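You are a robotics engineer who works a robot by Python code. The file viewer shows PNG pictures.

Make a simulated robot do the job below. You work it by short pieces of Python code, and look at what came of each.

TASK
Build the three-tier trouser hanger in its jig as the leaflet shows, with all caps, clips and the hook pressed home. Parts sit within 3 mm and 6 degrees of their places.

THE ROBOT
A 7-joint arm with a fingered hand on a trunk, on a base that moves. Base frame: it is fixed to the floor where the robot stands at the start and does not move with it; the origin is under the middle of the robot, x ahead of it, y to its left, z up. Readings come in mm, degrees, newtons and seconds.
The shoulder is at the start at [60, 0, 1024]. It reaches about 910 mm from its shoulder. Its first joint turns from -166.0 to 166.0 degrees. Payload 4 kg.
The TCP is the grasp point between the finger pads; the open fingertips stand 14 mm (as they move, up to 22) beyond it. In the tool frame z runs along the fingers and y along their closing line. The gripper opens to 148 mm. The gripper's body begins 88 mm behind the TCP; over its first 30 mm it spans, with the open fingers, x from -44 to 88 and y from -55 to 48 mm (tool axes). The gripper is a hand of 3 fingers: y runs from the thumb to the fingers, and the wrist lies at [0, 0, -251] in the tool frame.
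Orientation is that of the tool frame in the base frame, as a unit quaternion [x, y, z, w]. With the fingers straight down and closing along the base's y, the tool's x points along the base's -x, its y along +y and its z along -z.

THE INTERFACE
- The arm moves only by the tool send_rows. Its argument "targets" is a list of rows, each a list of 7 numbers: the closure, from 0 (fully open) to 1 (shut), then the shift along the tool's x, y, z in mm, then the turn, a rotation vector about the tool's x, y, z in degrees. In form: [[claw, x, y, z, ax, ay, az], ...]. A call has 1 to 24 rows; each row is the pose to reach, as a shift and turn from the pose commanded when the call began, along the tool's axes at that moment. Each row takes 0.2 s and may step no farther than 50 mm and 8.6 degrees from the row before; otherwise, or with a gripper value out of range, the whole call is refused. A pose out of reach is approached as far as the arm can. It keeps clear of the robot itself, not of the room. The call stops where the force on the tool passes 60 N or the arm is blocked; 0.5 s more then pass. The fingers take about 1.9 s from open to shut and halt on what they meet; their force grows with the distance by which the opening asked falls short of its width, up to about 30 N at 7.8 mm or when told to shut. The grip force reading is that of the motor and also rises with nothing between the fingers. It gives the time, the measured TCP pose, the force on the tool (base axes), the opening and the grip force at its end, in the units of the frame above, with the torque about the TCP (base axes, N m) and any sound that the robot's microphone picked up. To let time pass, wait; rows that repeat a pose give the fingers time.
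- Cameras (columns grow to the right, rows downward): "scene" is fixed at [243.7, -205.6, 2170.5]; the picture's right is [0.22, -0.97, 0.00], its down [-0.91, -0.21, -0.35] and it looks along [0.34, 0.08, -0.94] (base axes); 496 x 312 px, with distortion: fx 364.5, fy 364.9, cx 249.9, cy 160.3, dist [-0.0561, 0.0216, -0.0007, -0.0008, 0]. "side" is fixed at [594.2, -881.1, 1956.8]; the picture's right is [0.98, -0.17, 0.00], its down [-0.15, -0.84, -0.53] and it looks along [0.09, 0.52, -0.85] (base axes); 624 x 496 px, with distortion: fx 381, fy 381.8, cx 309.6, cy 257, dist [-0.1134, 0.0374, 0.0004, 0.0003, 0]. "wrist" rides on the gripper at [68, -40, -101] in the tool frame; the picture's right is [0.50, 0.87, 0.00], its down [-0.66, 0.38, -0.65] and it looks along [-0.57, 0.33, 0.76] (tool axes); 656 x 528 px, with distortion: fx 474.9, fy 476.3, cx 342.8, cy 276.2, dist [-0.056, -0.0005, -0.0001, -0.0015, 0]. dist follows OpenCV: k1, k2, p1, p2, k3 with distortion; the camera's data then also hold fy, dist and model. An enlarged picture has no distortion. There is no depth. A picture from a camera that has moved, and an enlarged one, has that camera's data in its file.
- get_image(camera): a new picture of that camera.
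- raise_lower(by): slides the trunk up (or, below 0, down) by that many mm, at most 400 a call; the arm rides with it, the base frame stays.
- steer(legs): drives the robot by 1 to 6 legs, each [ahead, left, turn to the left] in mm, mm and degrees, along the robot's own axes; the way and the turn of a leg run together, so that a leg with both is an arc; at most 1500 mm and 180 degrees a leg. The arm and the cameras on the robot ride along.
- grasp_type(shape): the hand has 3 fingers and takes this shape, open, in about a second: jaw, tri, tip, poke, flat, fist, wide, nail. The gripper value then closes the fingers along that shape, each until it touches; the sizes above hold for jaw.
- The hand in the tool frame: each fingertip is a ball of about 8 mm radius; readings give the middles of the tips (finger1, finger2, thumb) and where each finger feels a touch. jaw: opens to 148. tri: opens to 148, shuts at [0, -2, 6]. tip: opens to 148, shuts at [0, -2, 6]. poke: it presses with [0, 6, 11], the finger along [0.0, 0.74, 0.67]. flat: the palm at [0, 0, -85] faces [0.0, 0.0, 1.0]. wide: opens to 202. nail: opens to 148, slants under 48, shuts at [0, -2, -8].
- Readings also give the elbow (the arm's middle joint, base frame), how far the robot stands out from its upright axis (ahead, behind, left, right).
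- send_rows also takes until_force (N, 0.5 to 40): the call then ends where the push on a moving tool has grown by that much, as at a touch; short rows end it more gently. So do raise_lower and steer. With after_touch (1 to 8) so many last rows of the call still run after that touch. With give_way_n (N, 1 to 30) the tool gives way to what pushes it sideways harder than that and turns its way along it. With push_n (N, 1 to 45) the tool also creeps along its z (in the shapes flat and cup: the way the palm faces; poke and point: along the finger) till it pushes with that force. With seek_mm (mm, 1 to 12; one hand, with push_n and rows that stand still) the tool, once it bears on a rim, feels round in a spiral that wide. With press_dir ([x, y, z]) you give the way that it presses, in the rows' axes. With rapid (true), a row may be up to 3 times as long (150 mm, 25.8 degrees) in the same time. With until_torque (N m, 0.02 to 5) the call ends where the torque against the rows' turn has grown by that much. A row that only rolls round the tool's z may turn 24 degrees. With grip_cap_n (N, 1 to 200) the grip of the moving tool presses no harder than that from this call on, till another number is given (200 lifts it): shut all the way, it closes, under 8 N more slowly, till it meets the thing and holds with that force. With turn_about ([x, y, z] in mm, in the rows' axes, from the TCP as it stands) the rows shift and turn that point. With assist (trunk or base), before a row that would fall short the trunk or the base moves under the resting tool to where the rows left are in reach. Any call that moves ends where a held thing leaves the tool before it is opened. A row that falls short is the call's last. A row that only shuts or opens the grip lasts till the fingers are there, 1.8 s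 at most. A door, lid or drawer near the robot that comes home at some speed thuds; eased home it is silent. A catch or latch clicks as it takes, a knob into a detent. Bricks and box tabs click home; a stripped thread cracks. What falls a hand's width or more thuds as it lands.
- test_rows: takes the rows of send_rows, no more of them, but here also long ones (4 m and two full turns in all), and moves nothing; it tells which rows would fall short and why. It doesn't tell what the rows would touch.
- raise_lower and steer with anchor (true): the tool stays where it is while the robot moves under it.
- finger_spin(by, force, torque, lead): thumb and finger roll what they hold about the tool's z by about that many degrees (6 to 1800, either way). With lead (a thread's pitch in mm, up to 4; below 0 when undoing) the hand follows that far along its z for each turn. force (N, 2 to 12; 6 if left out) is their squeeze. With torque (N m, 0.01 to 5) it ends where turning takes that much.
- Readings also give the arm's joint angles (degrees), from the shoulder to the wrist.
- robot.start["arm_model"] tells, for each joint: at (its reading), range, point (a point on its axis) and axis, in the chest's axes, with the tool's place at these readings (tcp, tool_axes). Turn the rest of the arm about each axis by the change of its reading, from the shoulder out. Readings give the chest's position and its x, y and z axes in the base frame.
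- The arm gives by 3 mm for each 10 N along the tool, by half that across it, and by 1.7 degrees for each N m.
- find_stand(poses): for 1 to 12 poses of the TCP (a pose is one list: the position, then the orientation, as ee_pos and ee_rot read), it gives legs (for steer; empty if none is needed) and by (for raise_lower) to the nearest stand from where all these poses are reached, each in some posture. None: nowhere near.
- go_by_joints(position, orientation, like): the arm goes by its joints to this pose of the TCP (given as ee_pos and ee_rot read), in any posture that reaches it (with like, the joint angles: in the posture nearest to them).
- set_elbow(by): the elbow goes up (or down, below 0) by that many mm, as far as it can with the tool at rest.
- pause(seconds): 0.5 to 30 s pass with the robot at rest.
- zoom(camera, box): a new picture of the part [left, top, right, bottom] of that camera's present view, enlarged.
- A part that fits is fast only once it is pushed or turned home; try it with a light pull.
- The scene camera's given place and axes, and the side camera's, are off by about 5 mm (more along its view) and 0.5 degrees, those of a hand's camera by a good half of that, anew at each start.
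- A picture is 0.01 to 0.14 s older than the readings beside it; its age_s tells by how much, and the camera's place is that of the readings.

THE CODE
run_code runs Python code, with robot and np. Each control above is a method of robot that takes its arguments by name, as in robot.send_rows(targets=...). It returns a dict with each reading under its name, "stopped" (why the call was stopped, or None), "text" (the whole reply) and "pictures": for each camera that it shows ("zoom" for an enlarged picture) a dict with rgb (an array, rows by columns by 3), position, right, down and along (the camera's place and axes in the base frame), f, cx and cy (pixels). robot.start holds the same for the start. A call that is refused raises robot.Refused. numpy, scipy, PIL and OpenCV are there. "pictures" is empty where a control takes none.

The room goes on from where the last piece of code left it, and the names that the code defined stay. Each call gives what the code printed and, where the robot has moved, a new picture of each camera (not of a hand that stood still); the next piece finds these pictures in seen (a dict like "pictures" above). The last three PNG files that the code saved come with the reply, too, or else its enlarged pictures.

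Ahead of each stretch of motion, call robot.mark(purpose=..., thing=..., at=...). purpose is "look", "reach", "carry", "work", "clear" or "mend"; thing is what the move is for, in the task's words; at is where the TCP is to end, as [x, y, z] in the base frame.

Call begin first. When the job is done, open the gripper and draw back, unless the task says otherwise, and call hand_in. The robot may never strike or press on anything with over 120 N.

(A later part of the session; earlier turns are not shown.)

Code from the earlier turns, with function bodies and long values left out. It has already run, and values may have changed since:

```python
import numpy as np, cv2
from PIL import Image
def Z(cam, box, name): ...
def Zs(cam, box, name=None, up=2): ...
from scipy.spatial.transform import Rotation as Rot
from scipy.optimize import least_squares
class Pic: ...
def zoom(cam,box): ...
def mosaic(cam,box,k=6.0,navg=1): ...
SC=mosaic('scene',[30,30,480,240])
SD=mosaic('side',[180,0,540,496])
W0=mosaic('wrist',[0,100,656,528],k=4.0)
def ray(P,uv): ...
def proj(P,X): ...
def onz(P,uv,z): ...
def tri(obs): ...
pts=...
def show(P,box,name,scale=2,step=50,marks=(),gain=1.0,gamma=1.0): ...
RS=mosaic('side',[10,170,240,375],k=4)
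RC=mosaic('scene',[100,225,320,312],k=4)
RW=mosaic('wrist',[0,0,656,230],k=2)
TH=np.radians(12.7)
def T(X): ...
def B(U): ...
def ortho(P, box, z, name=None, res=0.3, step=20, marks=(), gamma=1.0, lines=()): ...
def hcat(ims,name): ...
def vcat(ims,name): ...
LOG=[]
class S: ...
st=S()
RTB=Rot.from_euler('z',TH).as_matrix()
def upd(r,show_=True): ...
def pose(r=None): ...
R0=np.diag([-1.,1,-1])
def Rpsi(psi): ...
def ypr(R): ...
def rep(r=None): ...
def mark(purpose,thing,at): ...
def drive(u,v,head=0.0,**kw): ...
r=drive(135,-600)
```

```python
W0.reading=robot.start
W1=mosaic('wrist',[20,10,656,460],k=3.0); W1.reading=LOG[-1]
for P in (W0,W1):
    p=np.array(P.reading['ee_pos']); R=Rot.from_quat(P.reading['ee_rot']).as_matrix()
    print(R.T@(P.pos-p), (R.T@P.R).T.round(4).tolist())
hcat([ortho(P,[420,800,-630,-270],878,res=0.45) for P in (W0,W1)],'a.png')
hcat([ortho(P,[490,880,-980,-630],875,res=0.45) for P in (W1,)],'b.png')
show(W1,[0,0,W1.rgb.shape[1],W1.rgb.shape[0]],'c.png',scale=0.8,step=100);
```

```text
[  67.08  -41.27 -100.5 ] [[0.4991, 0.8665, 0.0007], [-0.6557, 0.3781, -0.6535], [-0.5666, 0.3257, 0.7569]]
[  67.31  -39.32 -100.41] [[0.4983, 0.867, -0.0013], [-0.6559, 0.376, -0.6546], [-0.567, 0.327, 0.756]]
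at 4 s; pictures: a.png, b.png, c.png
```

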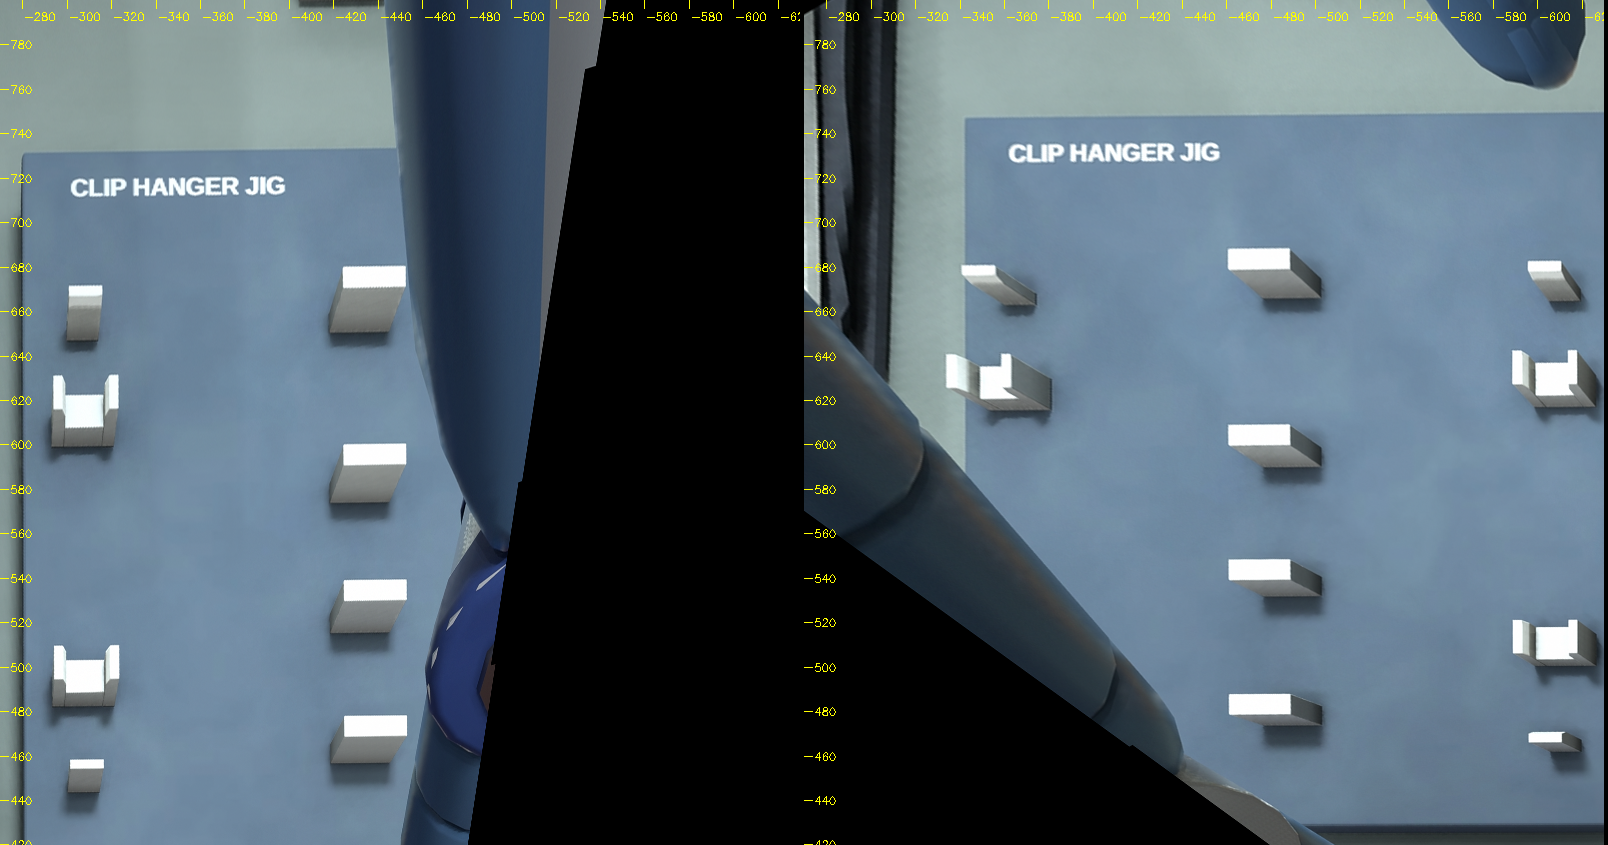

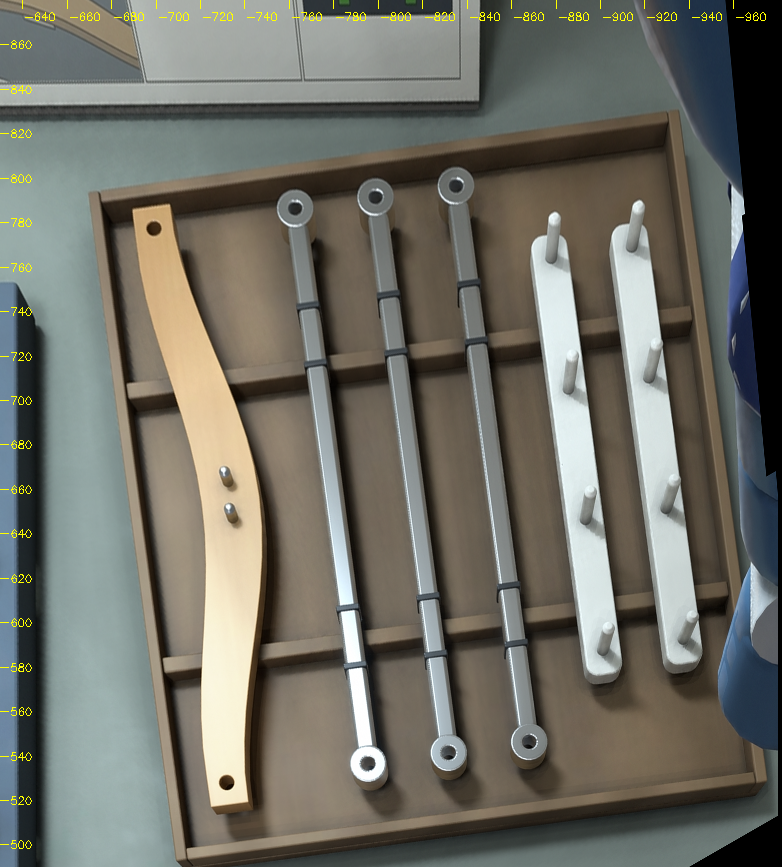

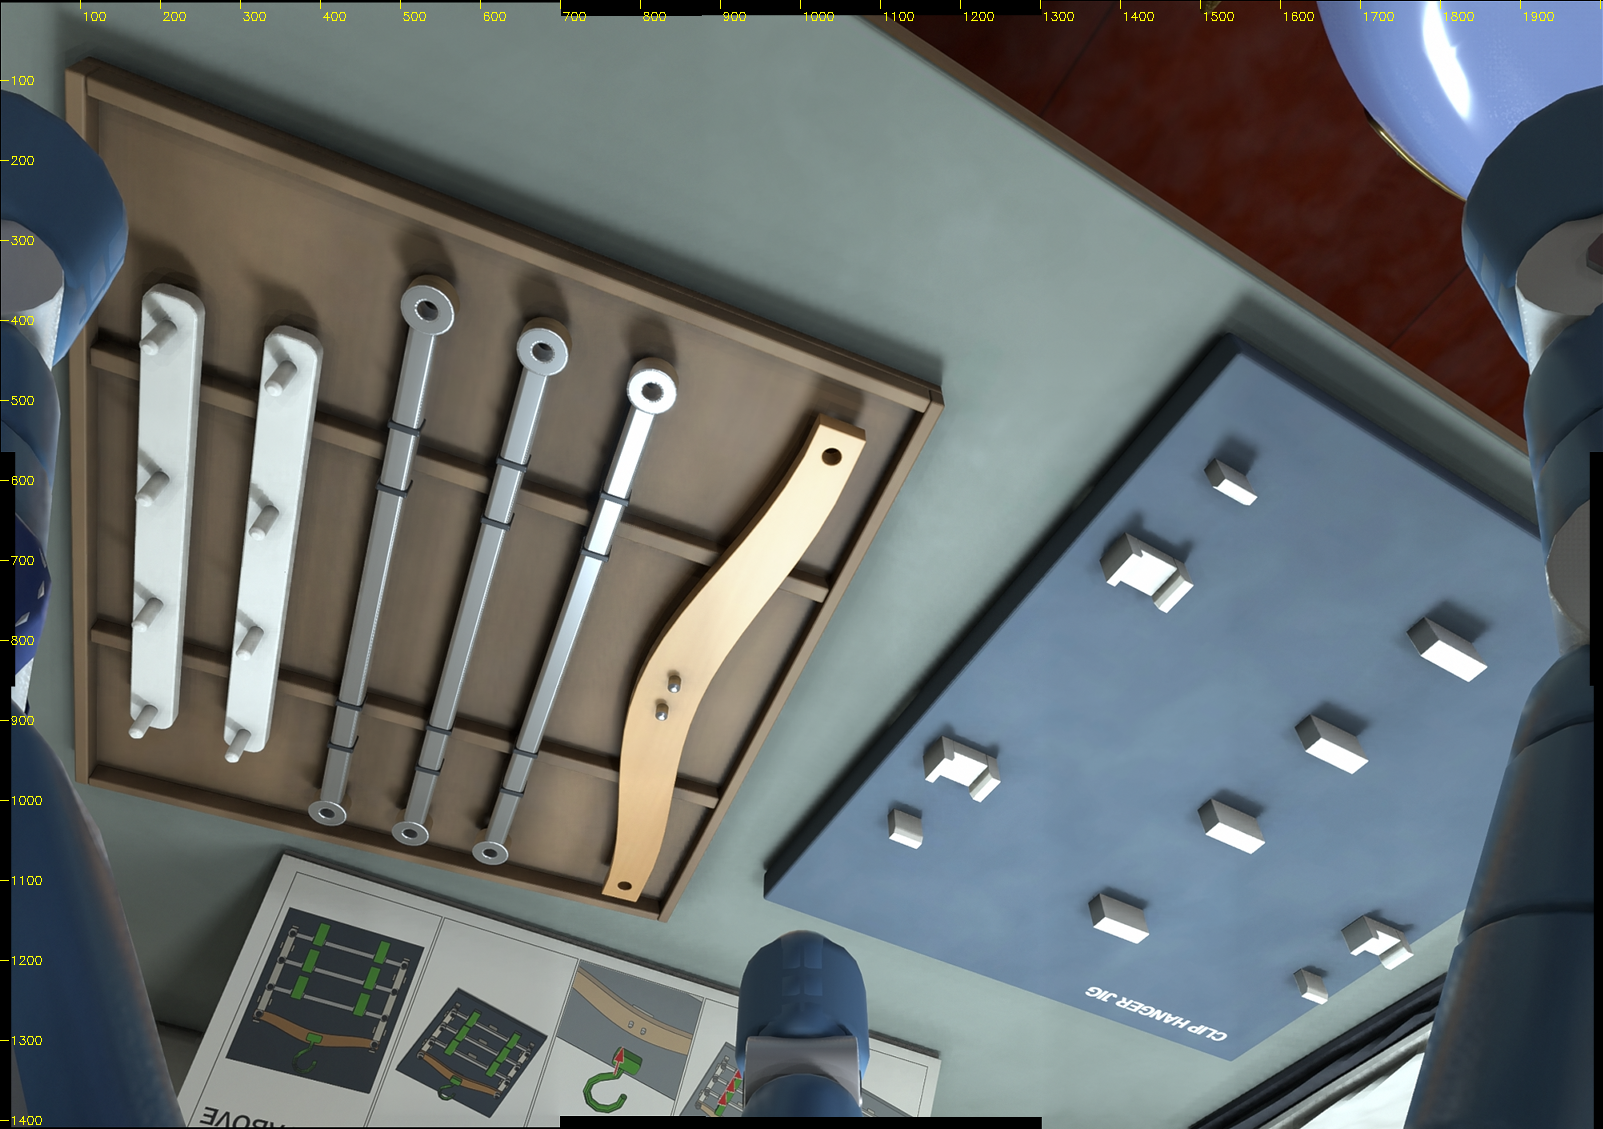

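```python
from scipy.ndimage import map_coordinates, gaussian_filter1d
def samp(P,U):
    uv=proj(P,B(U)); 
    if not hasattr(P,'fl'): P.fl=[P.rgb[...,c].astype(np.float32) for c in range(3)]
    return np.stack([map_coordinates(ch,[uv[...,1],uv[...,0]],order=1,mode='nearest') for ch in P.fl],-1)
def circ(r,n=48,a0=0,a1=360):
    a=np.radians(np.linspace(a0,a1,n,endpoint=False)); N=np.c_[np.cos(a),np.sin(a)]; return r*N,N
def rect(a,b,n=12,f=0.85):
    t=np.linspace(-f,f,n); o=np.ones(n)
    Q=np.r_[np.c_[o*a/2,t*b/2],np.c_[-o*a/2,t*b/2],np.c_[t*a/2,o*b/2],np.c_[t*a/2,-o*b/2]]
    N=np.r_[np.c_[o,0*o],np.c_[-o,0*o],np.c_[0*o,o],np.c_[0*o,-o]]
    return Q,N
def rot2(a): a=np.radians(a); return np.array([[np.cos(a),-np.sin(a)],[np.sin(a),np.cos(a)]])
def edges(P,X,N,search,pol=0,sig=0.25,ch=None,ds=0.05):
    # X: n x 3 table points, N: n x 3 directions; gives the offset of the strongest edge
    s=np.arange(-search-3*sig,search+3*sig+1e-6,ds)
    I=samp(P,X[:,None,:]+s[None,:,None]*N[:,None,:])
    G=gaussian_filter1d(I,sig/ds,axis=1,order=1)/ds
    if ch is not None: g=G@np.asarray(ch,float); g=g*pol if pol else np.abs(g)
    elif pol: g=G.mean(-1)*pol
    else: g=np.linalg.norm(G,axis=-1)/np.sqrt(3)
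    g=np.where(np.abs(s)[None]<=search,g,-1e9)
    k=g.argmax(1); return s[k],g[np.arange(len(k)),k]
def fit2(P,c,z,shape,ang=0,search=(1.5,0.9,0.6),pol=0,fit_ang=False,grow=True,ch=None,sig=0.25):
    Q,N=shape; c=np.array(c[:2],float); d=0
    for se in search:
        R=rot2(ang); Qr=Q@R.T; Nr=N@R.T
        X=np.c_[c+Qr+d*Nr,np.full(len(Q),z)]
        s,g=edges(P,X,np.c_[Nr,np.zeros(len(Q))],se,pol,ch=ch,sig=sig)
        A=np.c_[Nr,np.ones(len(Q))*(1 if grow else 0),(Qr[:,0]*Nr[:,1]-Qr[:,1]*Nr[:,0])*(np.pi/180 if fit_ang else 0)]
        w0=np.sqrt(np.clip(g/max(np.percentile(g,60),1e-6),0,1)); w=w0.copy()
        for it in range(8):
            x=np.linalg.lstsq(A*w[:,None],s*w,rcond=1e-6)[0]; e=s-A@x; w=w0/np.sqrt(1+(e/0.2)**2)
        c=c+x[:2]; d+=x[2]; ang+=x[3]
    return c,d,ang,float(np.median(np.abs(e)))
def o2(box,res,px,py): return (box[1]-py*res, box[3]-px*res)
JB=[420,800,-630,-270]; TB=[490,880,-980,-630]
PICS={'SC':SC,'SD':SD,'W0':W0,'W1':W1}
OBS=[]
def add(pn,name,c,z): OBS.append((pn,name,proj(PICS[pn],B([c[0],c[1],z]))))
blk={'SC':[(396.5,693.5),(396.5,551),(396,409),(396,222.5)],'SD':[(388,688),(388,546),(387.8,404),(387.8,218)],
     'W0':[(376,726),(375.5,590),(375,454.5),(374.5,277)],'W1':[(455.5,704),(455.3,569.5),(455.3,435),(455.2,259)]}
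for pn,L in blk.items():
    for i,(x,y) in enumerate(L):
        sc=1 if pn[0]=='S' else 0.94
        c,d,a,e=fit2(PICS[pn],o2(JB,.45,x,y),878,rect(10*sc,29.7*sc),pol=-1,search=(0.8,0.6))
        print(pn,i,c,round(d,2),round(e,2)); add(pn,'blk%d'%i,c,878)
eyes={'SC':[(263,146),(350,134),(436,123),(341,742),(427,730),(514,719)],
      'SD':[(1048-782,144),(1133-782,132),(1219-782,121),(1126-782,735),(1212-782,724),(1298-782,713)],
      'W1':[(295,208),(375,197),(456,186),(368,763),(448,752),(529,742)]}
yk={'SC':[(110,166),(189,763)],'SD':[(896-782,162),(975-782,755)],'W1':[(154,229),(227,782)]}
for pn,L in eyes.items():
    sc=1 if pn[0]=='S' else 0.93
    for i,(x,y) in enumerate(L):
        c,d,a,e=fit2(PICS[pn],o2(TB,.45,x,y),875,circ(8.4*sc),pol=-1,search=(0.8,0.6))
        print(pn,'eye',i,c,round(d,2),round(e,2)); add(pn,'eye%d'%i,c,875)
    for i,(x,y) in enumerate(yk[pn]):
        c,d,a,e=fit2(PICS[pn],o2(TB,.45,x,y),875,circ(3.6*sc),pol=1,search=(0.8,0.6))
        print(pn,'yk',i,c,round(d,2),round(e,2)); add(pn,'yk%d'%i,c,875)
```

```text
SC 0 [ 488.23 -448.31] 0.03 0.05
SC 1 [ 552.4  -448.21] 0.05 0.05
SC 2 [ 616.39 -448.14] -0.04 0.05
SC 3 [ 700.34 -448.05] 0.03 0.05
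SD 0 [ 490.66 -444.57] -0.0 0.04
SD 1 [ 554.6  -444.44] -0.01 0.05
SD 2 [ 618.59 -444.36] -0.02 0.05
SD 3 [ 702.29 -444.24] 0.01 0.05
W0 0 [ 473.52 -438.82] 0.12 0.1
W0 1 [ 534.64 -438.63] 0.14 0.06
W0 2 [ 595.73 -438.45] 0.15 0.05
W0 3 [ 675.6  -438.21] 0.18 0.06
W1 0 [ 483.32 -474.89] -0.06 0.05
W1 1 [ 543.88 -474.76] -0.04 0.04
W1 2 [ 604.48 -474.64] -0.0 0.05
W1 3 [ 683.68 -474.51] 0.04 0.04
SC eye 0 [ 814.52 -748.16] 0.54 0.08
SC eye 1 [ 819.71 -787.08] 0.52 0.07
SC eye 2 [ 824.9  -826.06] 0.58 0.07
SC eye 3 [ 546.21 -783.41] 0.68 0.08
SC eye 4 [ 551.38 -822.3 ] 0.57 0.11
SC eye 5 [ 556.5  -861.15] 0.56 0.08
SC yk 0 [ 805.37 -679.59] -0.02 0.05
SC yk 1 [ 537.1  -714.84] -0.06 0.03
SD eye 0 [ 815.55 -749.31] 0.03 0.09
SD eye 1 [ 820.58 -788.  ] 0.0 0.05
SD eye 2 [ 825.73 -826.67] 0.2 0.05
SD eye 3 [ 549.24 -784.84] 0.31 0.05
SD eye 4 [ 554.31 -823.5 ] 0.33 0.05
SD eye 5 [ 559.38 -862.18] 0.35 0.04
SD yk 0 [ 806.86 -681.25] 0.01 0.05
SD yk 1 [ 540.35 -716.57] -0.07 0.04
W1 eye 0 [ 786.48 -762.58] 0.5 0.06
W1 eye 1 [ 791.54 -798.76] 0.51 0.09
W1 eye 2 [ 796.61 -834.95] 0.53 0.07
W1 eye 3 [ 536.48 -795.22] 0.01 0.13
W1 eye 4 [ 541.49 -831.73] 0.36 0.05
W1 eye 5 [ 546.4  -867.93] 0.4 0.05
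W1 yk 0 [ 777.36 -699.07] -0.06 0.04
W1 yk 1 [ 528.06 -731.82] 0.06 0.01
at 4 s; pictures: none, as the robot has not moved
```

```python
OBS=[(a,b,c,0.35 if a[0]=='S' else 0.6) for a,b,c in OBS]
for k in ['jigFL','jigFR','jigNR','jigNL','matFL','matFR','matNR','matNL','hookblk','leafTL','leafTR','leafBL','leafBR','shelf']:
    OBS.append(('SC',k,np.array(pts[k][0])*2+.5,2.0)); OBS.append(('SD',k,np.array(pts[k][1])*2+.5,2.0))
for k,uv in {'jigNL':(522,236),'jigFL':(438,645),'matNR':(1226,429),'matFR':(1061,609)}.items(): OBS.append(('W0',k,np.array(uv)*2+.5,3.0))
for k,uv in {'jigNR':(1240,351),'jigFR':(765,897),'jigFL':(1231,1061),'leafBR':(283,854),'leafBL':(940,1058)}.items(): OBS.append(('W1',k,np.array(uv)/.8,3.0))
LEVEL=[['jigFL','jigFR','jigNR','jigNL'],['matFL','matFR','matNR','matNL'],['eye%d'%i for i in range(6)],['blk0','blk1','blk2'],['yk0','yk1'],['leafTL','leafTR'],['leafBL','leafBR']]
for P in PICS.values(): P.pos0=P.pos.copy(); P.R0=P.R.copy()
CAL={'scene':np.zeros(6),'side':np.zeros(6),'wrist':np.zeros(6)}
def corr(P,c,own=None):
    R=P.R0@Rot.from_rotvec(np.radians(c[3:])).as_matrix(); pos=P.pos0+P.R0@c[:3]
    if own is not None: R=Rot.from_rotvec(np.radians(own[3:])).as_matrix()@R; pos=pos+own[:3]
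    P.R=R; P.pos=pos
EXTRA=[]
def BA(verbose=True,sp=0.5,sr=0.06):
    global PT
    names=sorted({o[1] for o in OBS if sum(1 for q in OBS if q[1]==o[1])>1}); idx={n:i for i,n in enumerate(names)}
    wp=[k for k,P in PICS.items() if P.cam=='wrist']
    X0=np.array([tri([(PICS[o[0]],o[2]) for o in OBS if o[1]==n])[0] for n in names])
    grp={k:[o for o in OBS if o[0]==k and o[1] in idx] for k in PICS}
    def un(x):
        cal={'scene':x[:6],'side':x[6:12],'wrist':x[12:18]}; own={k:x[18+6*i:24+6*i] for i,k in enumerate(wp)}
        return cal,own,x[18+6*len(wp):].reshape(-1,3)
    def res(x):
        cal,own,X=un(x); out=[]
        for k,P in PICS.items():
            corr(P,cal[P.cam],own.get(k))
            g=grp[k]
            if g: out.append(((proj(P,X[[idx[o[1]] for o in g]])-np.array([o[2] for o in g]))/np.array([o[3] for o in g])[:,None]).ravel())
        for c in('scene','side'): out.append(cal[c]/[4,4,8,.4,.4,.4])
        out.append(cal['wrist']/[2,2,4,.22,.22,.22])
        for k in wp: out.append(own[k]/[sp,sp,sp,sr,sr,sr])
        for L in LEVEL:
            z=X[[idx[n] for n in L if n in idx],2]; out.append((z-z.mean())/0.2)
        for f in EXTRA: out.append(np.ravel(f(cal,{n:X[i] for n,i in idx.items()})))
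        return np.concatenate(out)
    x0=np.r_[CAL['scene'],CAL['side'],CAL['wrist'],np.zeros(6*len(wp)),X0.ravel()]
    s=least_squares(res,x0,loss='soft_l1',f_scale=2.0,x_scale='jac')
    res(s.x); cal,own,X=un(s.x); CAL.update({k:v.copy() for k,v in cal.items()}); PT={n:T(X[i]) for n,i in idx.items()}
    sd=np.sqrt(np.diag(np.linalg.inv(s.jac.T@s.jac)))
    if verbose:
        print('cost',s.cost,len(s.fun))
        for i,k in enumerate(CAL): print(k,CAL[k],'+-',sd[6*i:6*i+6])
        for k in wp: print(k,own[k])
        for n in names:
            e=[round(float(np.linalg.norm(proj(PICS[o[0]],X[idx[n]])-o[2])),1) for o in OBS if o[1]==n]
            print(n,PT[n],sd[18+6*len(wp)+3*idx[n]:][:3],e)
BA()
```

```text
cost 18.165402104472857 207
scene [-0.    0.99  5.38 -0.09 -0.15  0.01] +- [2.56 2.35 3.9  0.09 0.11 0.09]
side [ 0.02 -0.07  0.78 -0.53  0.11 -0.07] +- [2.4  2.31 3.59 0.1  0.11 0.09]
wrist [ 0.    0.23 -1.44 -0.09  0.29  0.22] +- [1.69 1.79 3.16 0.09 0.1  0.09]
W0 [-0.    0.04 -0.08  0.03  0.01 -0.03]
W1 [ 0.01 -0.04  0.1  -0.   -0.01  0.04]
blk0 [ 490.69 -446.93  857.15] [2.12 2.12 2.75] [0.1, 0.1, 0.1, 0.1]
blk1 [ 555.54 -446.77  857.1 ] [2.1  2.11 2.76] [0.1, 0.1, 0.0, 0.1]
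blk2 [ 620.36 -446.65  857.05] [2.08 2.1  2.77] [0.1, 0.1, 0.1, 0.2]
blk3 [ 705.24 -446.47  856.89] [2.08 2.11 2.8 ] [0.1, 0.1, 0.1, 0.1]
eye0 [ 825.1  -753.18  843.99] [2.13 2.14 2.84] [0.1, 0.1, 0.2]
eye1 [ 830.39 -792.76  843.98] [2.15 2.15 2.84] [0.0, 0.1, 0.2]
eye2 [ 835.75 -832.37  843.96] [2.16 2.16 2.85] [0.1, 0.1, 0.1]
eye3 [ 552.06 -789.35  843.96] [2.08 2.18 2.84] [0.2, 0.2, 0.7]
eye4 [ 557.37 -829.07  843.94] [2.09 2.19 2.84] [0.1, 0.0, 0.1]
eye5 [ 562.64 -868.66  843.91] [2.1  2.21 2.85] [0.2, 0.1, 0.1]
hookblk [819.94 306.42 838.28] [2.95 4.19 4.79] [0.6, 0.7]
jigFL [ 793.21 -279.64  839.56] [2.35 2.32 2.9 ] [0.5, 2.5, 1.8, 2.3]
jigFR [ 792.74 -613.19  839.58] [2.31 2.22 2.9 ] [2.3, 1.4, 1.2]
jigNL [ 436.34 -280.01  839.56] [2.26 2.19 2.9 ] [1.4, 1.2, 0.4]
jigNR [ 436.75 -613.13  839.56] [2.23 2.24 2.9 ] [1.7, 4.5, 3.2]
leafBL [ 900.85 -426.75  826.45] [2.44 2.46 3.19] [1.1, 0.4, 2.7]
leafBR [ 903.7  -843.64  826.46] [2.5  2.32 3.19] [2.4, 2.8, 2.7]
leafTL [1050.72 -424.68 1085.05] [2.43 2.32 3.16] [0.4, 0.5]
leafTR [1052.91 -841.75 1085.05] [2.47 2.2  3.16] [1.0, 0.8]
matFL [646.05 444.01 824.23] [2.89 3.87 3.41] [1.9, 2.8]
matFR [646.09 137.42 824.23] [2.59 2.99 3.41] [0.5, 0.5, 1.6]
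matNL [458.5  443.78 824.26] [2.81 3.78 3.41] [1.3, 2.6]
matNR [458.59 136.4  824.25] [2.49 2.9  3.41] [0.9, 2.4, 0.8]
shelf [ 694.11  -87.96 1353.05] [2.2  2.31 3.18] [1.7, 1.6]
yk0 [ 815.89 -683.51  843.91] [2.11 2.12 2.81] [0.1, 0.0, 0.2]
yk1 [ 542.86 -719.63  843.99] [2.08 2.15 2.81] [0.1, 0.1, 0.2]
at 4 s; pictures: none, as the robot has not moved
```

```python
def multifit(Ps,c,z,shape,ang=0,iters=3,**kw):
    # fits the outline in each picture, then triangulates its middle
    c=np.array(c[:2],float)
    for it in range(iters):
        F=[fit2(P,c,z,shape,ang=ang,**kw) for P in Ps]
        X,e=tri([(P,proj(P,B([*f[0],z]))) for P,f in zip(Ps,F)]); X=T(X); c=X[:2]; z=X[2]
    return X,e,[round(f[1],2) for f in F],[round(f[2],2) for f in F]
hcat([ortho(P,[585,830,-965,-850],842,res=0.25,step=10) for P in (SC,SD,W1)],'a.png')
vcat([np.hstack([ortho(P,[460,545,-615,-555],857,res=0.14,step=10) for P in (SC,SD,W1)]),np.hstack([ortho(P,[630,715,-615,-555],857,res=0.14,step=10) for P in (SC,SD,W1)])],'b.png')
```

```text
at 4 s; pictures: a.png, b.png
```

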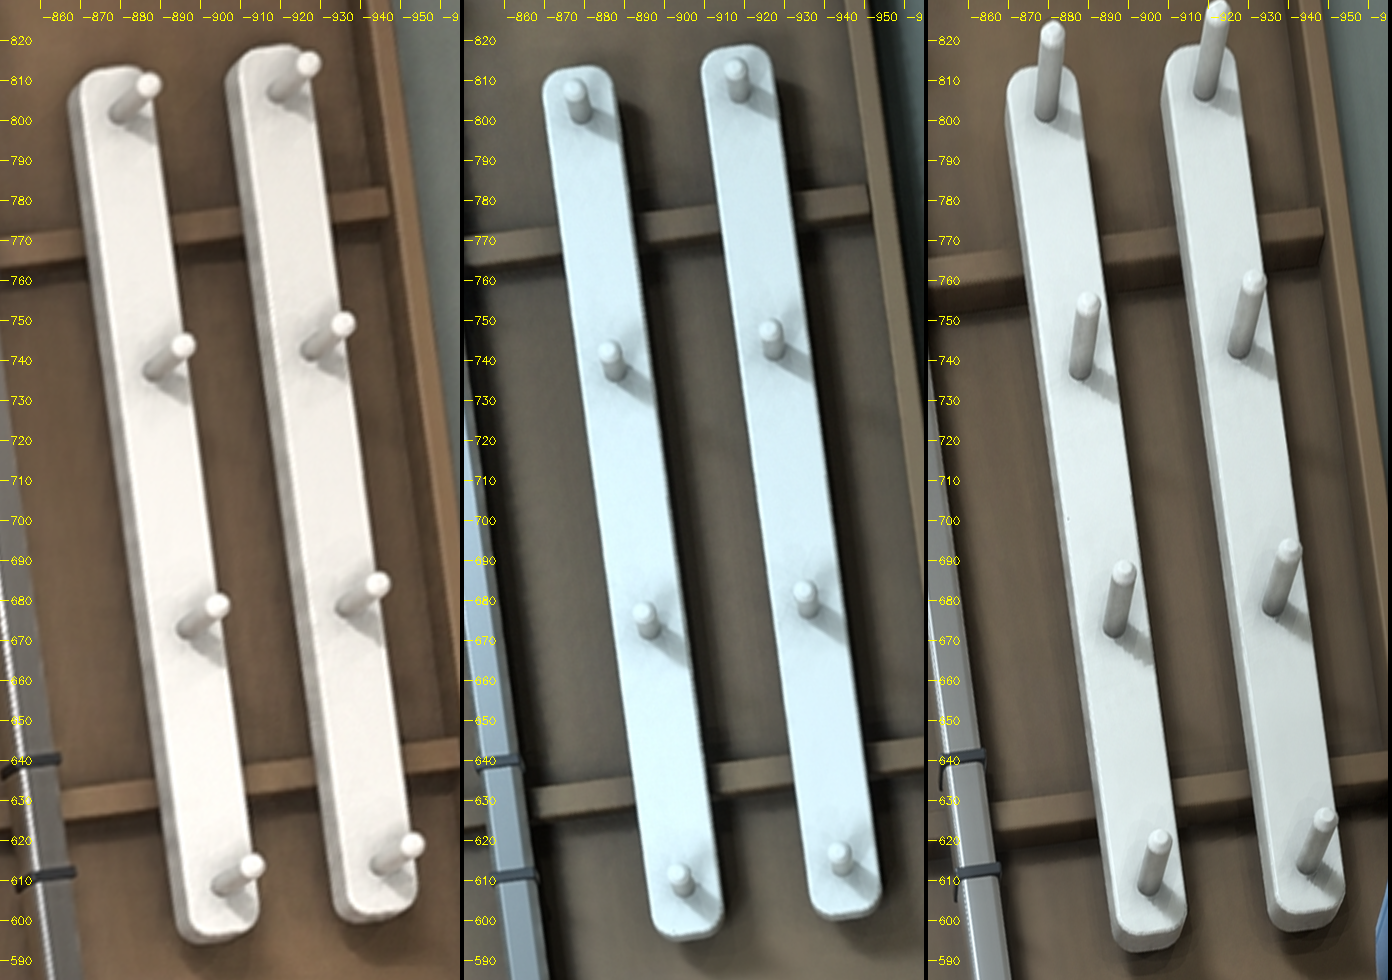

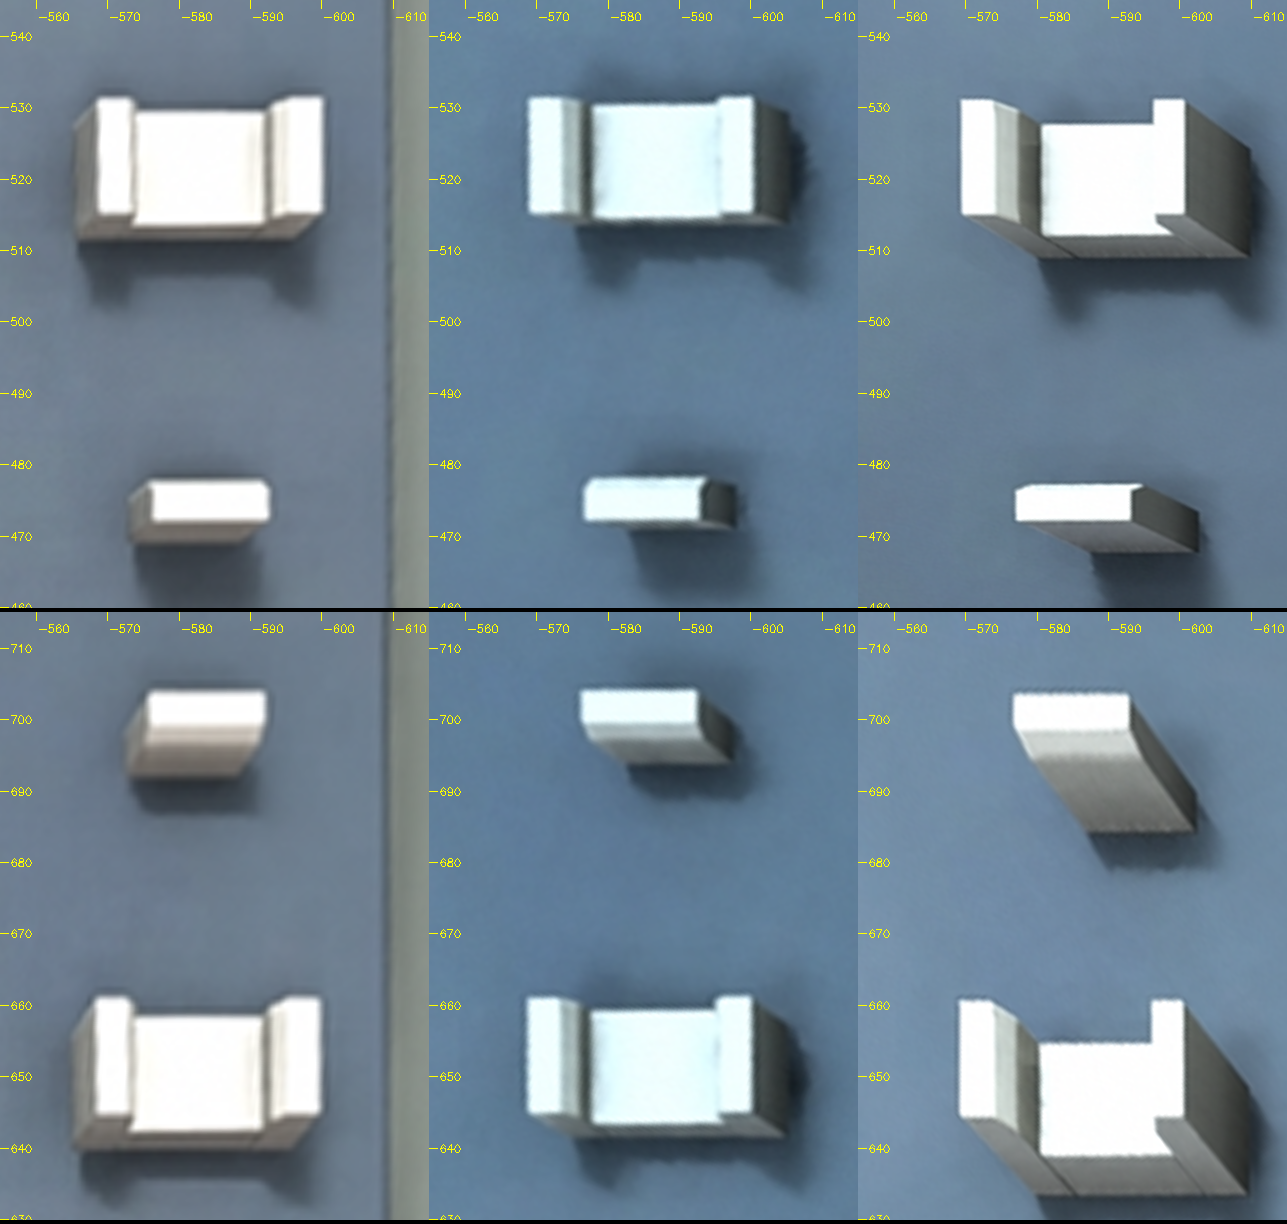

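```python
from scipy.interpolate import PchipInterpolator
def railshape():
    t=np.linspace(-100,100,50); e=np.linspace(-3.5,3.5,6)
    Q=np.r_[np.c_[t,0*t+9],np.c_[t,0*t-9],np.c_[0*e+108.6,e],np.c_[0*e-108.6,e]]
    N=np.r_[np.c_[0*t,0*t+1],np.c_[0*t,0*t-1],np.c_[0*e+1,0*e],np.c_[0*e-1,0*e]]
    return Q,N
RAIL=[]
for c in ((705,-891.5),(710,-931.3)):
    f=fit2(SD,c,842,railshape(),ang=7.6,pol=-1,fit_ang=True,search=(2,1,.6)); print(f); RAIL.append(f)
def Rof(psi,tilt=(0,0)):
    return Rot.from_rotvec(np.radians([tilt[0],tilt[1],0])).as_matrix()@Rpsi(psi)
def decomp(R,near=0):
    z=R[:,2]; ax=np.cross([0,0,-1],z); s=np.linalg.norm(ax); tl=ax/s*np.arcsin(min(1,s)) if s>1e-9 else np.zeros(3)
    R2=Rot.from_rotvec(-tl).as_matrix()@R; psi=np.degrees(np.arctan2(-R2[0,1],R2[1,1]))
    psi=(psi-near+180)%360-180+near
    return psi,np.degrees(tl[:2])
st.psi=0.0; st.cmd=None
def cur():
    p,R=st.cmd if st.cmd is not None else pose()
    psi,tl=decomp(R,st.psi); st.psi=psi
    return np.r_[p,psi,tl,st.claw]
def cw(w): return 1-w/148.
def wp(p=None,psi=None,tilt=None,claw=None): return (p,psi,tilt,claw)
def plan(wps,v=40,w=8.0,roll=16,nmin=2,ease=True):
    X=[cur()]
    for p,psi,tl,c in wps:
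        x=X[-1].copy()
        if p is not None: x[:3]=p
        if psi is not None: x[3]=psi
        if tl is not None: x[4:6]=tl
        if c is not None: x[6]=c
        X.append(x)
    X=np.array(X); d=np.diff(X,axis=0)
    lev=np.abs(d[:,4:6]).max()<0.02
    wz=roll if lev else w
    cost=lambda d: np.maximum.reduce([np.linalg.norm(d[:,:3],axis=1)/v,np.hypot(d[:,3]/wz,np.linalg.norm(d[:,4:6],axis=1)/w),np.abs(d[:,6])/0.1])
    tt=np.r_[0,np.cumsum(np.maximum(cost(d),1e-3)**0.8)]
    f=PchipInterpolator(tt,X,axis=0); s=np.linspace(0,tt[-1],600); Y=f(s); L=np.r_[0,np.cumsum(cost(np.diff(Y,axis=0))+1e-9)]
    a=0.5 if ease else 0
    n=max(nmin,int(np.ceil(L[-1]*(1+0.25*ease))))
    if n>24 and L[-1]<=23.5: n=24; a=min(a,max(0,24/L[-1]*1.05-1))
    q=np.arange(1,n+1)/n; q=q-a*(np.sin(2*np.pi*q)/(2*np.pi))*0.45
    return f(np.interp(q*L[-1],L,s))
def torows(Y):
    x=cur(); p0,Rr=x[:3],Rof(x[3],x[4:6]); rows=[]
    for y in Y:
        Rt=Rof(0,x[4:6]).T@Rof(0,y[4:6])
        rv=Rot.from_matrix(Rr.T@Rof(y[3],y[4:6])).as_rotvec(degrees=True)
        rows.append([float(np.clip(y[6],0,1)),*map(float,Rr.T@(y[:3]-p0)),*map(float,rv)])
    return rows
def send(Y,show_=True,**kw):
    Y=np.array(Y)
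    while len(Y):
        x=cur(); k=min(24,len(Y))
        while abs(Y[k-1][3]-x[3])>178: k-=1
        r=robot.send_rows(targets=torows(Y[:k]),**kw); y=Y[k-1]; st.claw=float(np.clip(y[6],0,1)); st.psi=y[3]
        free=r['stopped'] is None and not any(q in kw for q in('push_n','give_way_n'))
        st.cmd=(y[:3].copy(),Rof(y[3],y[4:6])) if free else None
        upd(r,show_); Y=Y[k:]
        if r['stopped']: print(r['text'][:400]); break
    return r
def test(Y): print(robot.test_rows(targets=torows(np.array(Y)[:24]))['text'])
def yv(psi): return Rpsi(psi)[:,1]
def xv(psi): return Rpsi(psi)[:,0]
PSI=RAIL[0][2]-180
g=np.r_[RAIL[0][0],0]+5.7*yv(PSI)
Y=plan([wp([g[0]-25,g[1]+10,985],PSI+25,(0,0),cw(55)),wp([g[0],g[1],905],PSI,(0,0),cw(41.4))])
print(len(Y)); print(Y); test(Y)
try: print(robot.test_rows(targets=[[0,10,0,0,0,0,20]])['text'])
except Exception as e: print(e)
```

```text
(array([ 705.5 , -891.98]), np.float64(0.029581294132826015), np.float64(7.5714878131315855), 0.04999950318012231)
(array([ 710.81, -931.57]), np.float64(-0.014623340480570157), np.float64(7.539978195769628), 0.04801370819154179)
24
[[ 438.86 -802.74 1117.75   -6.6    -0.11    0.01    0.03]
 [ 452.54 -807.38 1116.97  -13.29   -0.1     0.01    0.06]
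 [ 466.23 -812.03 1115.66  -20.04   -0.09    0.01    0.09]
 [ 479.98 -816.7  1113.77  -26.9    -0.08    0.01    0.12]
 [ 493.83 -821.42 1111.26  -33.87   -0.08    0.01    0.15]
 [ 507.77 -826.18 1108.09  -40.99   -0.07    0.01    0.18]
 [ 521.79 -830.98 1104.2   -48.25   -0.06    0.01    0.22]
 [ 535.85 -835.8  1099.56  -55.64   -0.05    0.01    0.25]
 [ 549.89 -840.63 1094.14  -63.16   -0.05    0.01    0.28]
 [ 563.84 -845.45 1087.9   -70.78   -0.04    0.      0.31]
 [ 577.61 -850.23 1080.85  -78.47   -0.03    0.      0.35]
 [ 591.1  -854.93 1073.01  -86.19   -0.03    0.      0.38]
 [ 604.21 -859.53 1064.4   -93.92   -0.02    0.      0.41]
 [ 616.84 -863.99 1055.08 -101.61   -0.02    0.      0.44]
 [ 628.92 -868.3  1045.11 -109.23   -0.01    0.      0.48]
 [ 640.37 -872.41 1034.58 -116.74   -0.01    0.      0.51]
 [ 651.13 -876.32 1023.57 -124.14   -0.      0.      0.54]
 [ 661.16 -880.02 1012.16 -131.4    -0.      0.      0.57]
 [ 670.45 -883.5  1000.42 -138.51   -0.      0.      0.59]
 [ 678.99 -886.76  988.42 -145.49   -0.      0.      0.62]
 [ 686.83 -889.8   974.57 -152.34    0.      0.      0.65]
 [ 694.09 -892.65  954.98 -159.1     0.      0.      0.67]
 [ 700.61 -895.27  930.96 -165.78    0.      0.      0.7 ]
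 [ 706.25 -897.63  905.   -172.43    0.      0.      0.72]]
every row is in reach
fingertips at the last pose, as now bent (base frame): [[968.0, -734.0, 899.0], [834.0, -783.0, 899.0], [859.0, -643.0, 899.0]]
every row is in reach
fingertips at the last pose, as now bent (base frame): [[516.0, -637.0, 1112.0], [657.0, -655.0, 1112.0], [571.0, -768.0, 1112.0]]
at 4 s; pictures: scene, wrist, side
```

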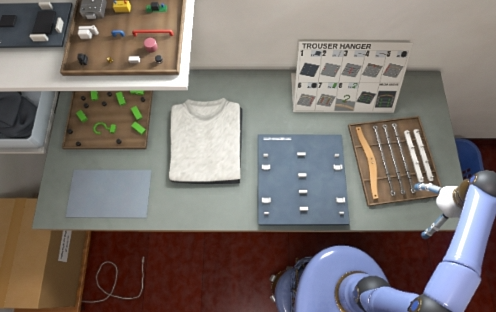

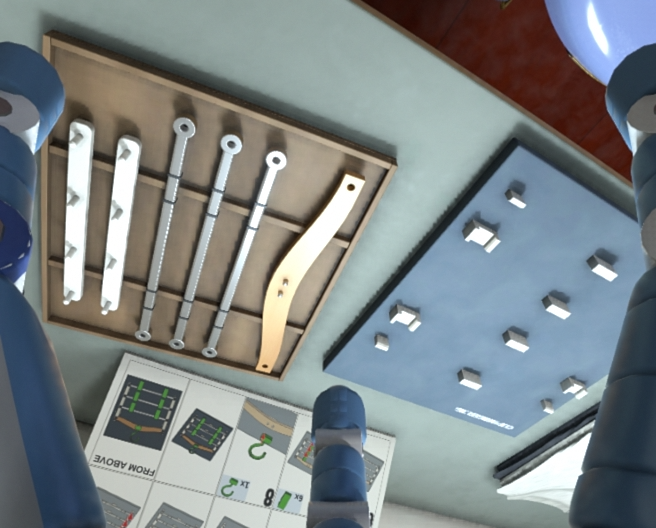

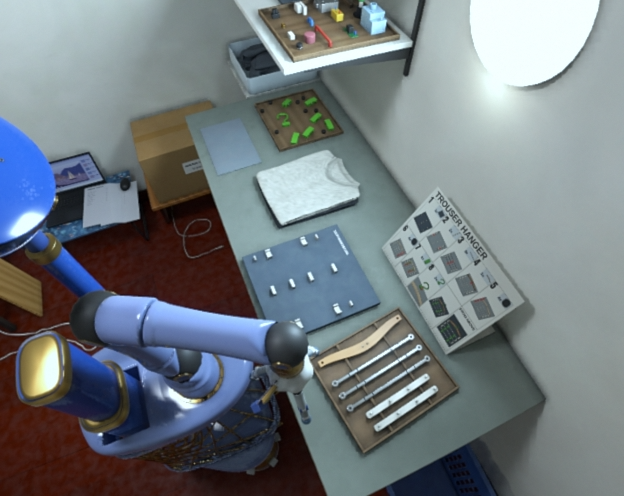

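```python
mark('reach','first side rail',[g[0],g[1],846])
r=send(Y); print(r['text'])
```

```text
t 9.1 pos [ 707.58 -896.7   905.1 ] yaw/lean [-172.42    0.01    0.11] F [-0.32  0.38  0.3 ] Tq [-0.01  0.04  0.  ] w 41.1 g 0.0 stop None
   tips [[25.0, 13.7, 5.9], [-23.9, 14.5, 5.9], [-0.1, -27.9, 6.3]] elbow [ 469.47 -681.89 1204.9 ] q [8.3, 53.0, -41.9, 62.0, 33.4, 76.0, 36.7] chest [ 130.63 -616.19 1023.2 ]
    {"joints allow a turn about the tool's z of": [140.0, -230.0]}
time: 9.1
ee_pos: [887.4, -719.2, 905.1]
ee_rot: [0.984, 0.176, 0.0, -0.001]
ft_force: [-0.4, 0.3, 0.3]
wrist_torque: [-0.02, 0.04, 0.0]
width: 41.1
grasp_force: 0.0
shape: jaw
fingertips: [[25.0, 13.7, 5.9], [-23.9, 14.5, 5.9], [-0.1, -27.9, 6.3]]
joint angles: [8.3, 53.0, -41.9, 62.0, 33.4, 76.0, 36.7]
elbow: [607.9, -562.0, 1204.9]
joints allow a turn about the tool's z of: [140.0, -230.0]
trunk travel left (down, up): [-459.0, 131.0]
robot x, y, heading: [262.5, -573.2, 12.7]
stands out: [666.0, 312.0, 326.0, 335.0]
chest position: [262.9, -572.4, 1023.2]
chest axes: [[0.9756, 0.2194, -0.0001], [-0.2194, 0.9756, 0.0001], [0.0001, 0.0, 1.0]]
at 9 s; pictures: scene, wrist, side
```

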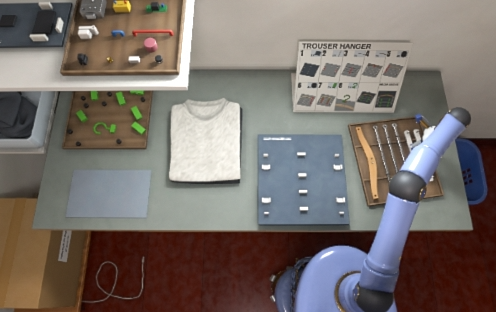

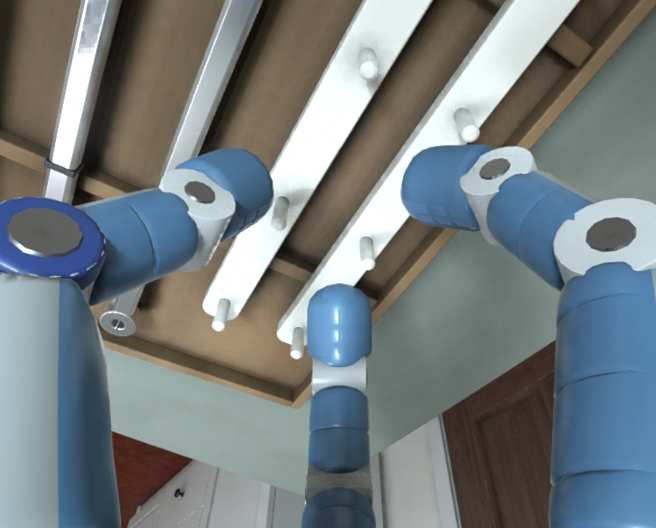

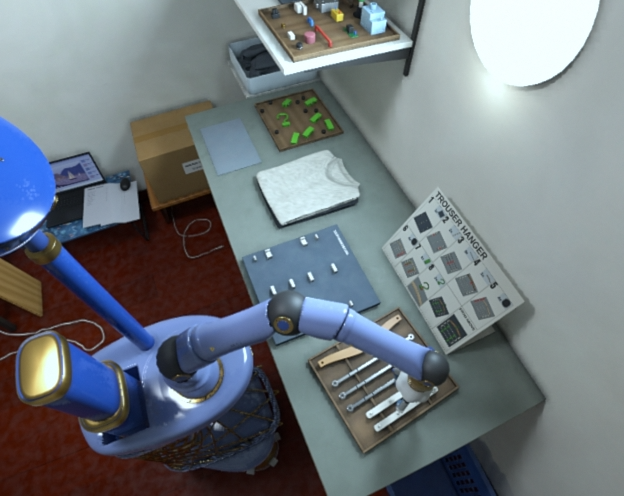

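```python
def prep(P):
    P.pos0=P.pos.copy(); P.R0=P.R.copy(); corr(P,CAL[P.cam]); P.reading=LOG[-1]; return P
def mos(cam,box,k): return prep(mosaic(cam,box,k))
def wfull(k=2): return mos('wrist',[0,0,656,528],k)
def zm(cam,box): return prep(zoom(cam,box))
def drawon(P,curves,name,box=None,scale=1,gamma=1.0,step=100):
    box=box or [0,0,P.rgb.shape[1],P.rgb.shape[0]]
    im=show(P,box,None,scale=scale,step=step,gamma=gamma)
    for C in curves:
        q=((proj(P,B(C))-[int(box[0]),int(box[1])])*scale*16).round().clip(-1e6,1e6).astype(np.int32)
        cv2.polylines(im,[q],False,(255,0,0),1,cv2.LINE_AA,4)
    if name: Image.fromarray(im).save(name)
    return im
def ring(c,r,n=40):
    a=np.linspace(0,2*np.pi,n); return np.c_[c[0]+r*np.cos(a),c[1]+r*np.sin(a),np.full(n,c[2])]
def ball(P,c,r):
    d=np.asarray(c)-T(P.pos); D=np.linalg.norm(d); d/=D; e1=np.cross(d,[0,0,1.]); e1/=np.linalg.norm(e1); e2=np.cross(d,e1); a=np.linspace(0,2*np.pi,40)
    return np.asarray(c)+r/np.sqrt(1-(r/D)**2)*(np.outer(np.cos(a),e1)+np.outer(np.sin(a),e2))
def box2(c,ang,a,b,z):
    q=np.array([[1,1],[1,-1],[-1,-1],[-1,1],[1,1]])*[a/2,b/2]; return np.c_[q@rot2(ang).T+np.asarray(c)[:2],np.full(5,z)]
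def railcurves(c,ang,z):
    C=[box2(c,ang,217.2,18,z),box2(c,ang,217.2,18,z-8)]
    for s in(-97.5,-32.5,32.5,97.5):
        p=np.asarray(c)[:2]+rot2(ang)@[s,0]; C+=[ring([*p,z],3),ring([*p,z+18],3),ring([*p,z+20],1.5)]
    return C
MP=np.array([67.6,-40.2,-100.6]); MR=None
W2=wfull(2)
p=np.array(W2.reading['ee_pos']); R=Rot.from_quat(W2.reading['ee_rot']).as_matrix(); print(R.T@(W2.pos0-p),(R.T@W2.R0).T.round(4).tolist())
tp,tR=pose()
C=railcurves(RAIL[0][0],RAIL[0][2],842)+railcurves(RAIL[1][0],RAIL[1][2],842)+[ring(PT['eye5'],9)]+[ball(W2,tp+tR@np.array(t),8) for t in st.r['fingertips']]
drawon(W2,C,'a.png');
```

```text
[  70.35  -38.72 -101.7 ] [[0.4989, 0.8666, -0.0019], [-0.6566, 0.3766, -0.6535], [-0.5656, 0.3273, 0.757]]
at 9 s; pictures: a.png
```

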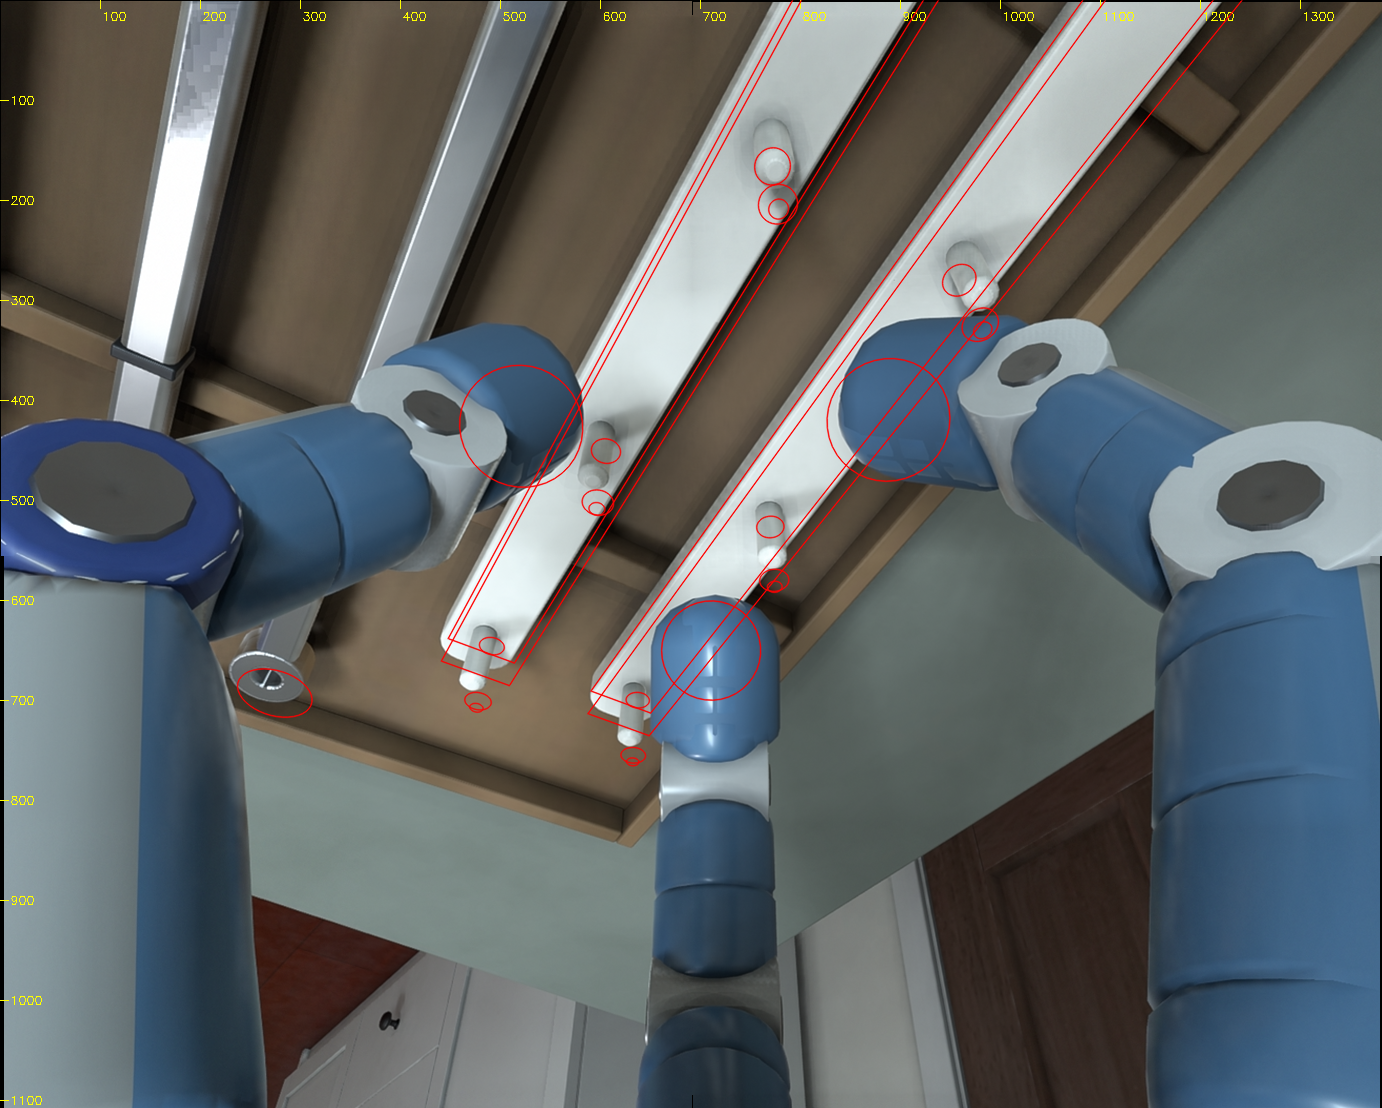

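```python
PINS=[np.asarray(R_[0])+rot2(R_[2])@[s,0] for R_ in RAIL for s in(-97.5,-32.5,32.5,97.5)]
rows=[]
for P in (SC,SD,W1,W2):
    rows.append(np.hstack([ortho(P,[c[0]-9,c[0]+9,c[1]-9,c[1]+9],862,res=0.1,step=0,marks=[c],gamma=2.5) for c in PINS]))
vcat(rows,'a.png')
```

```text
at 9 s; pictures: a.png
```

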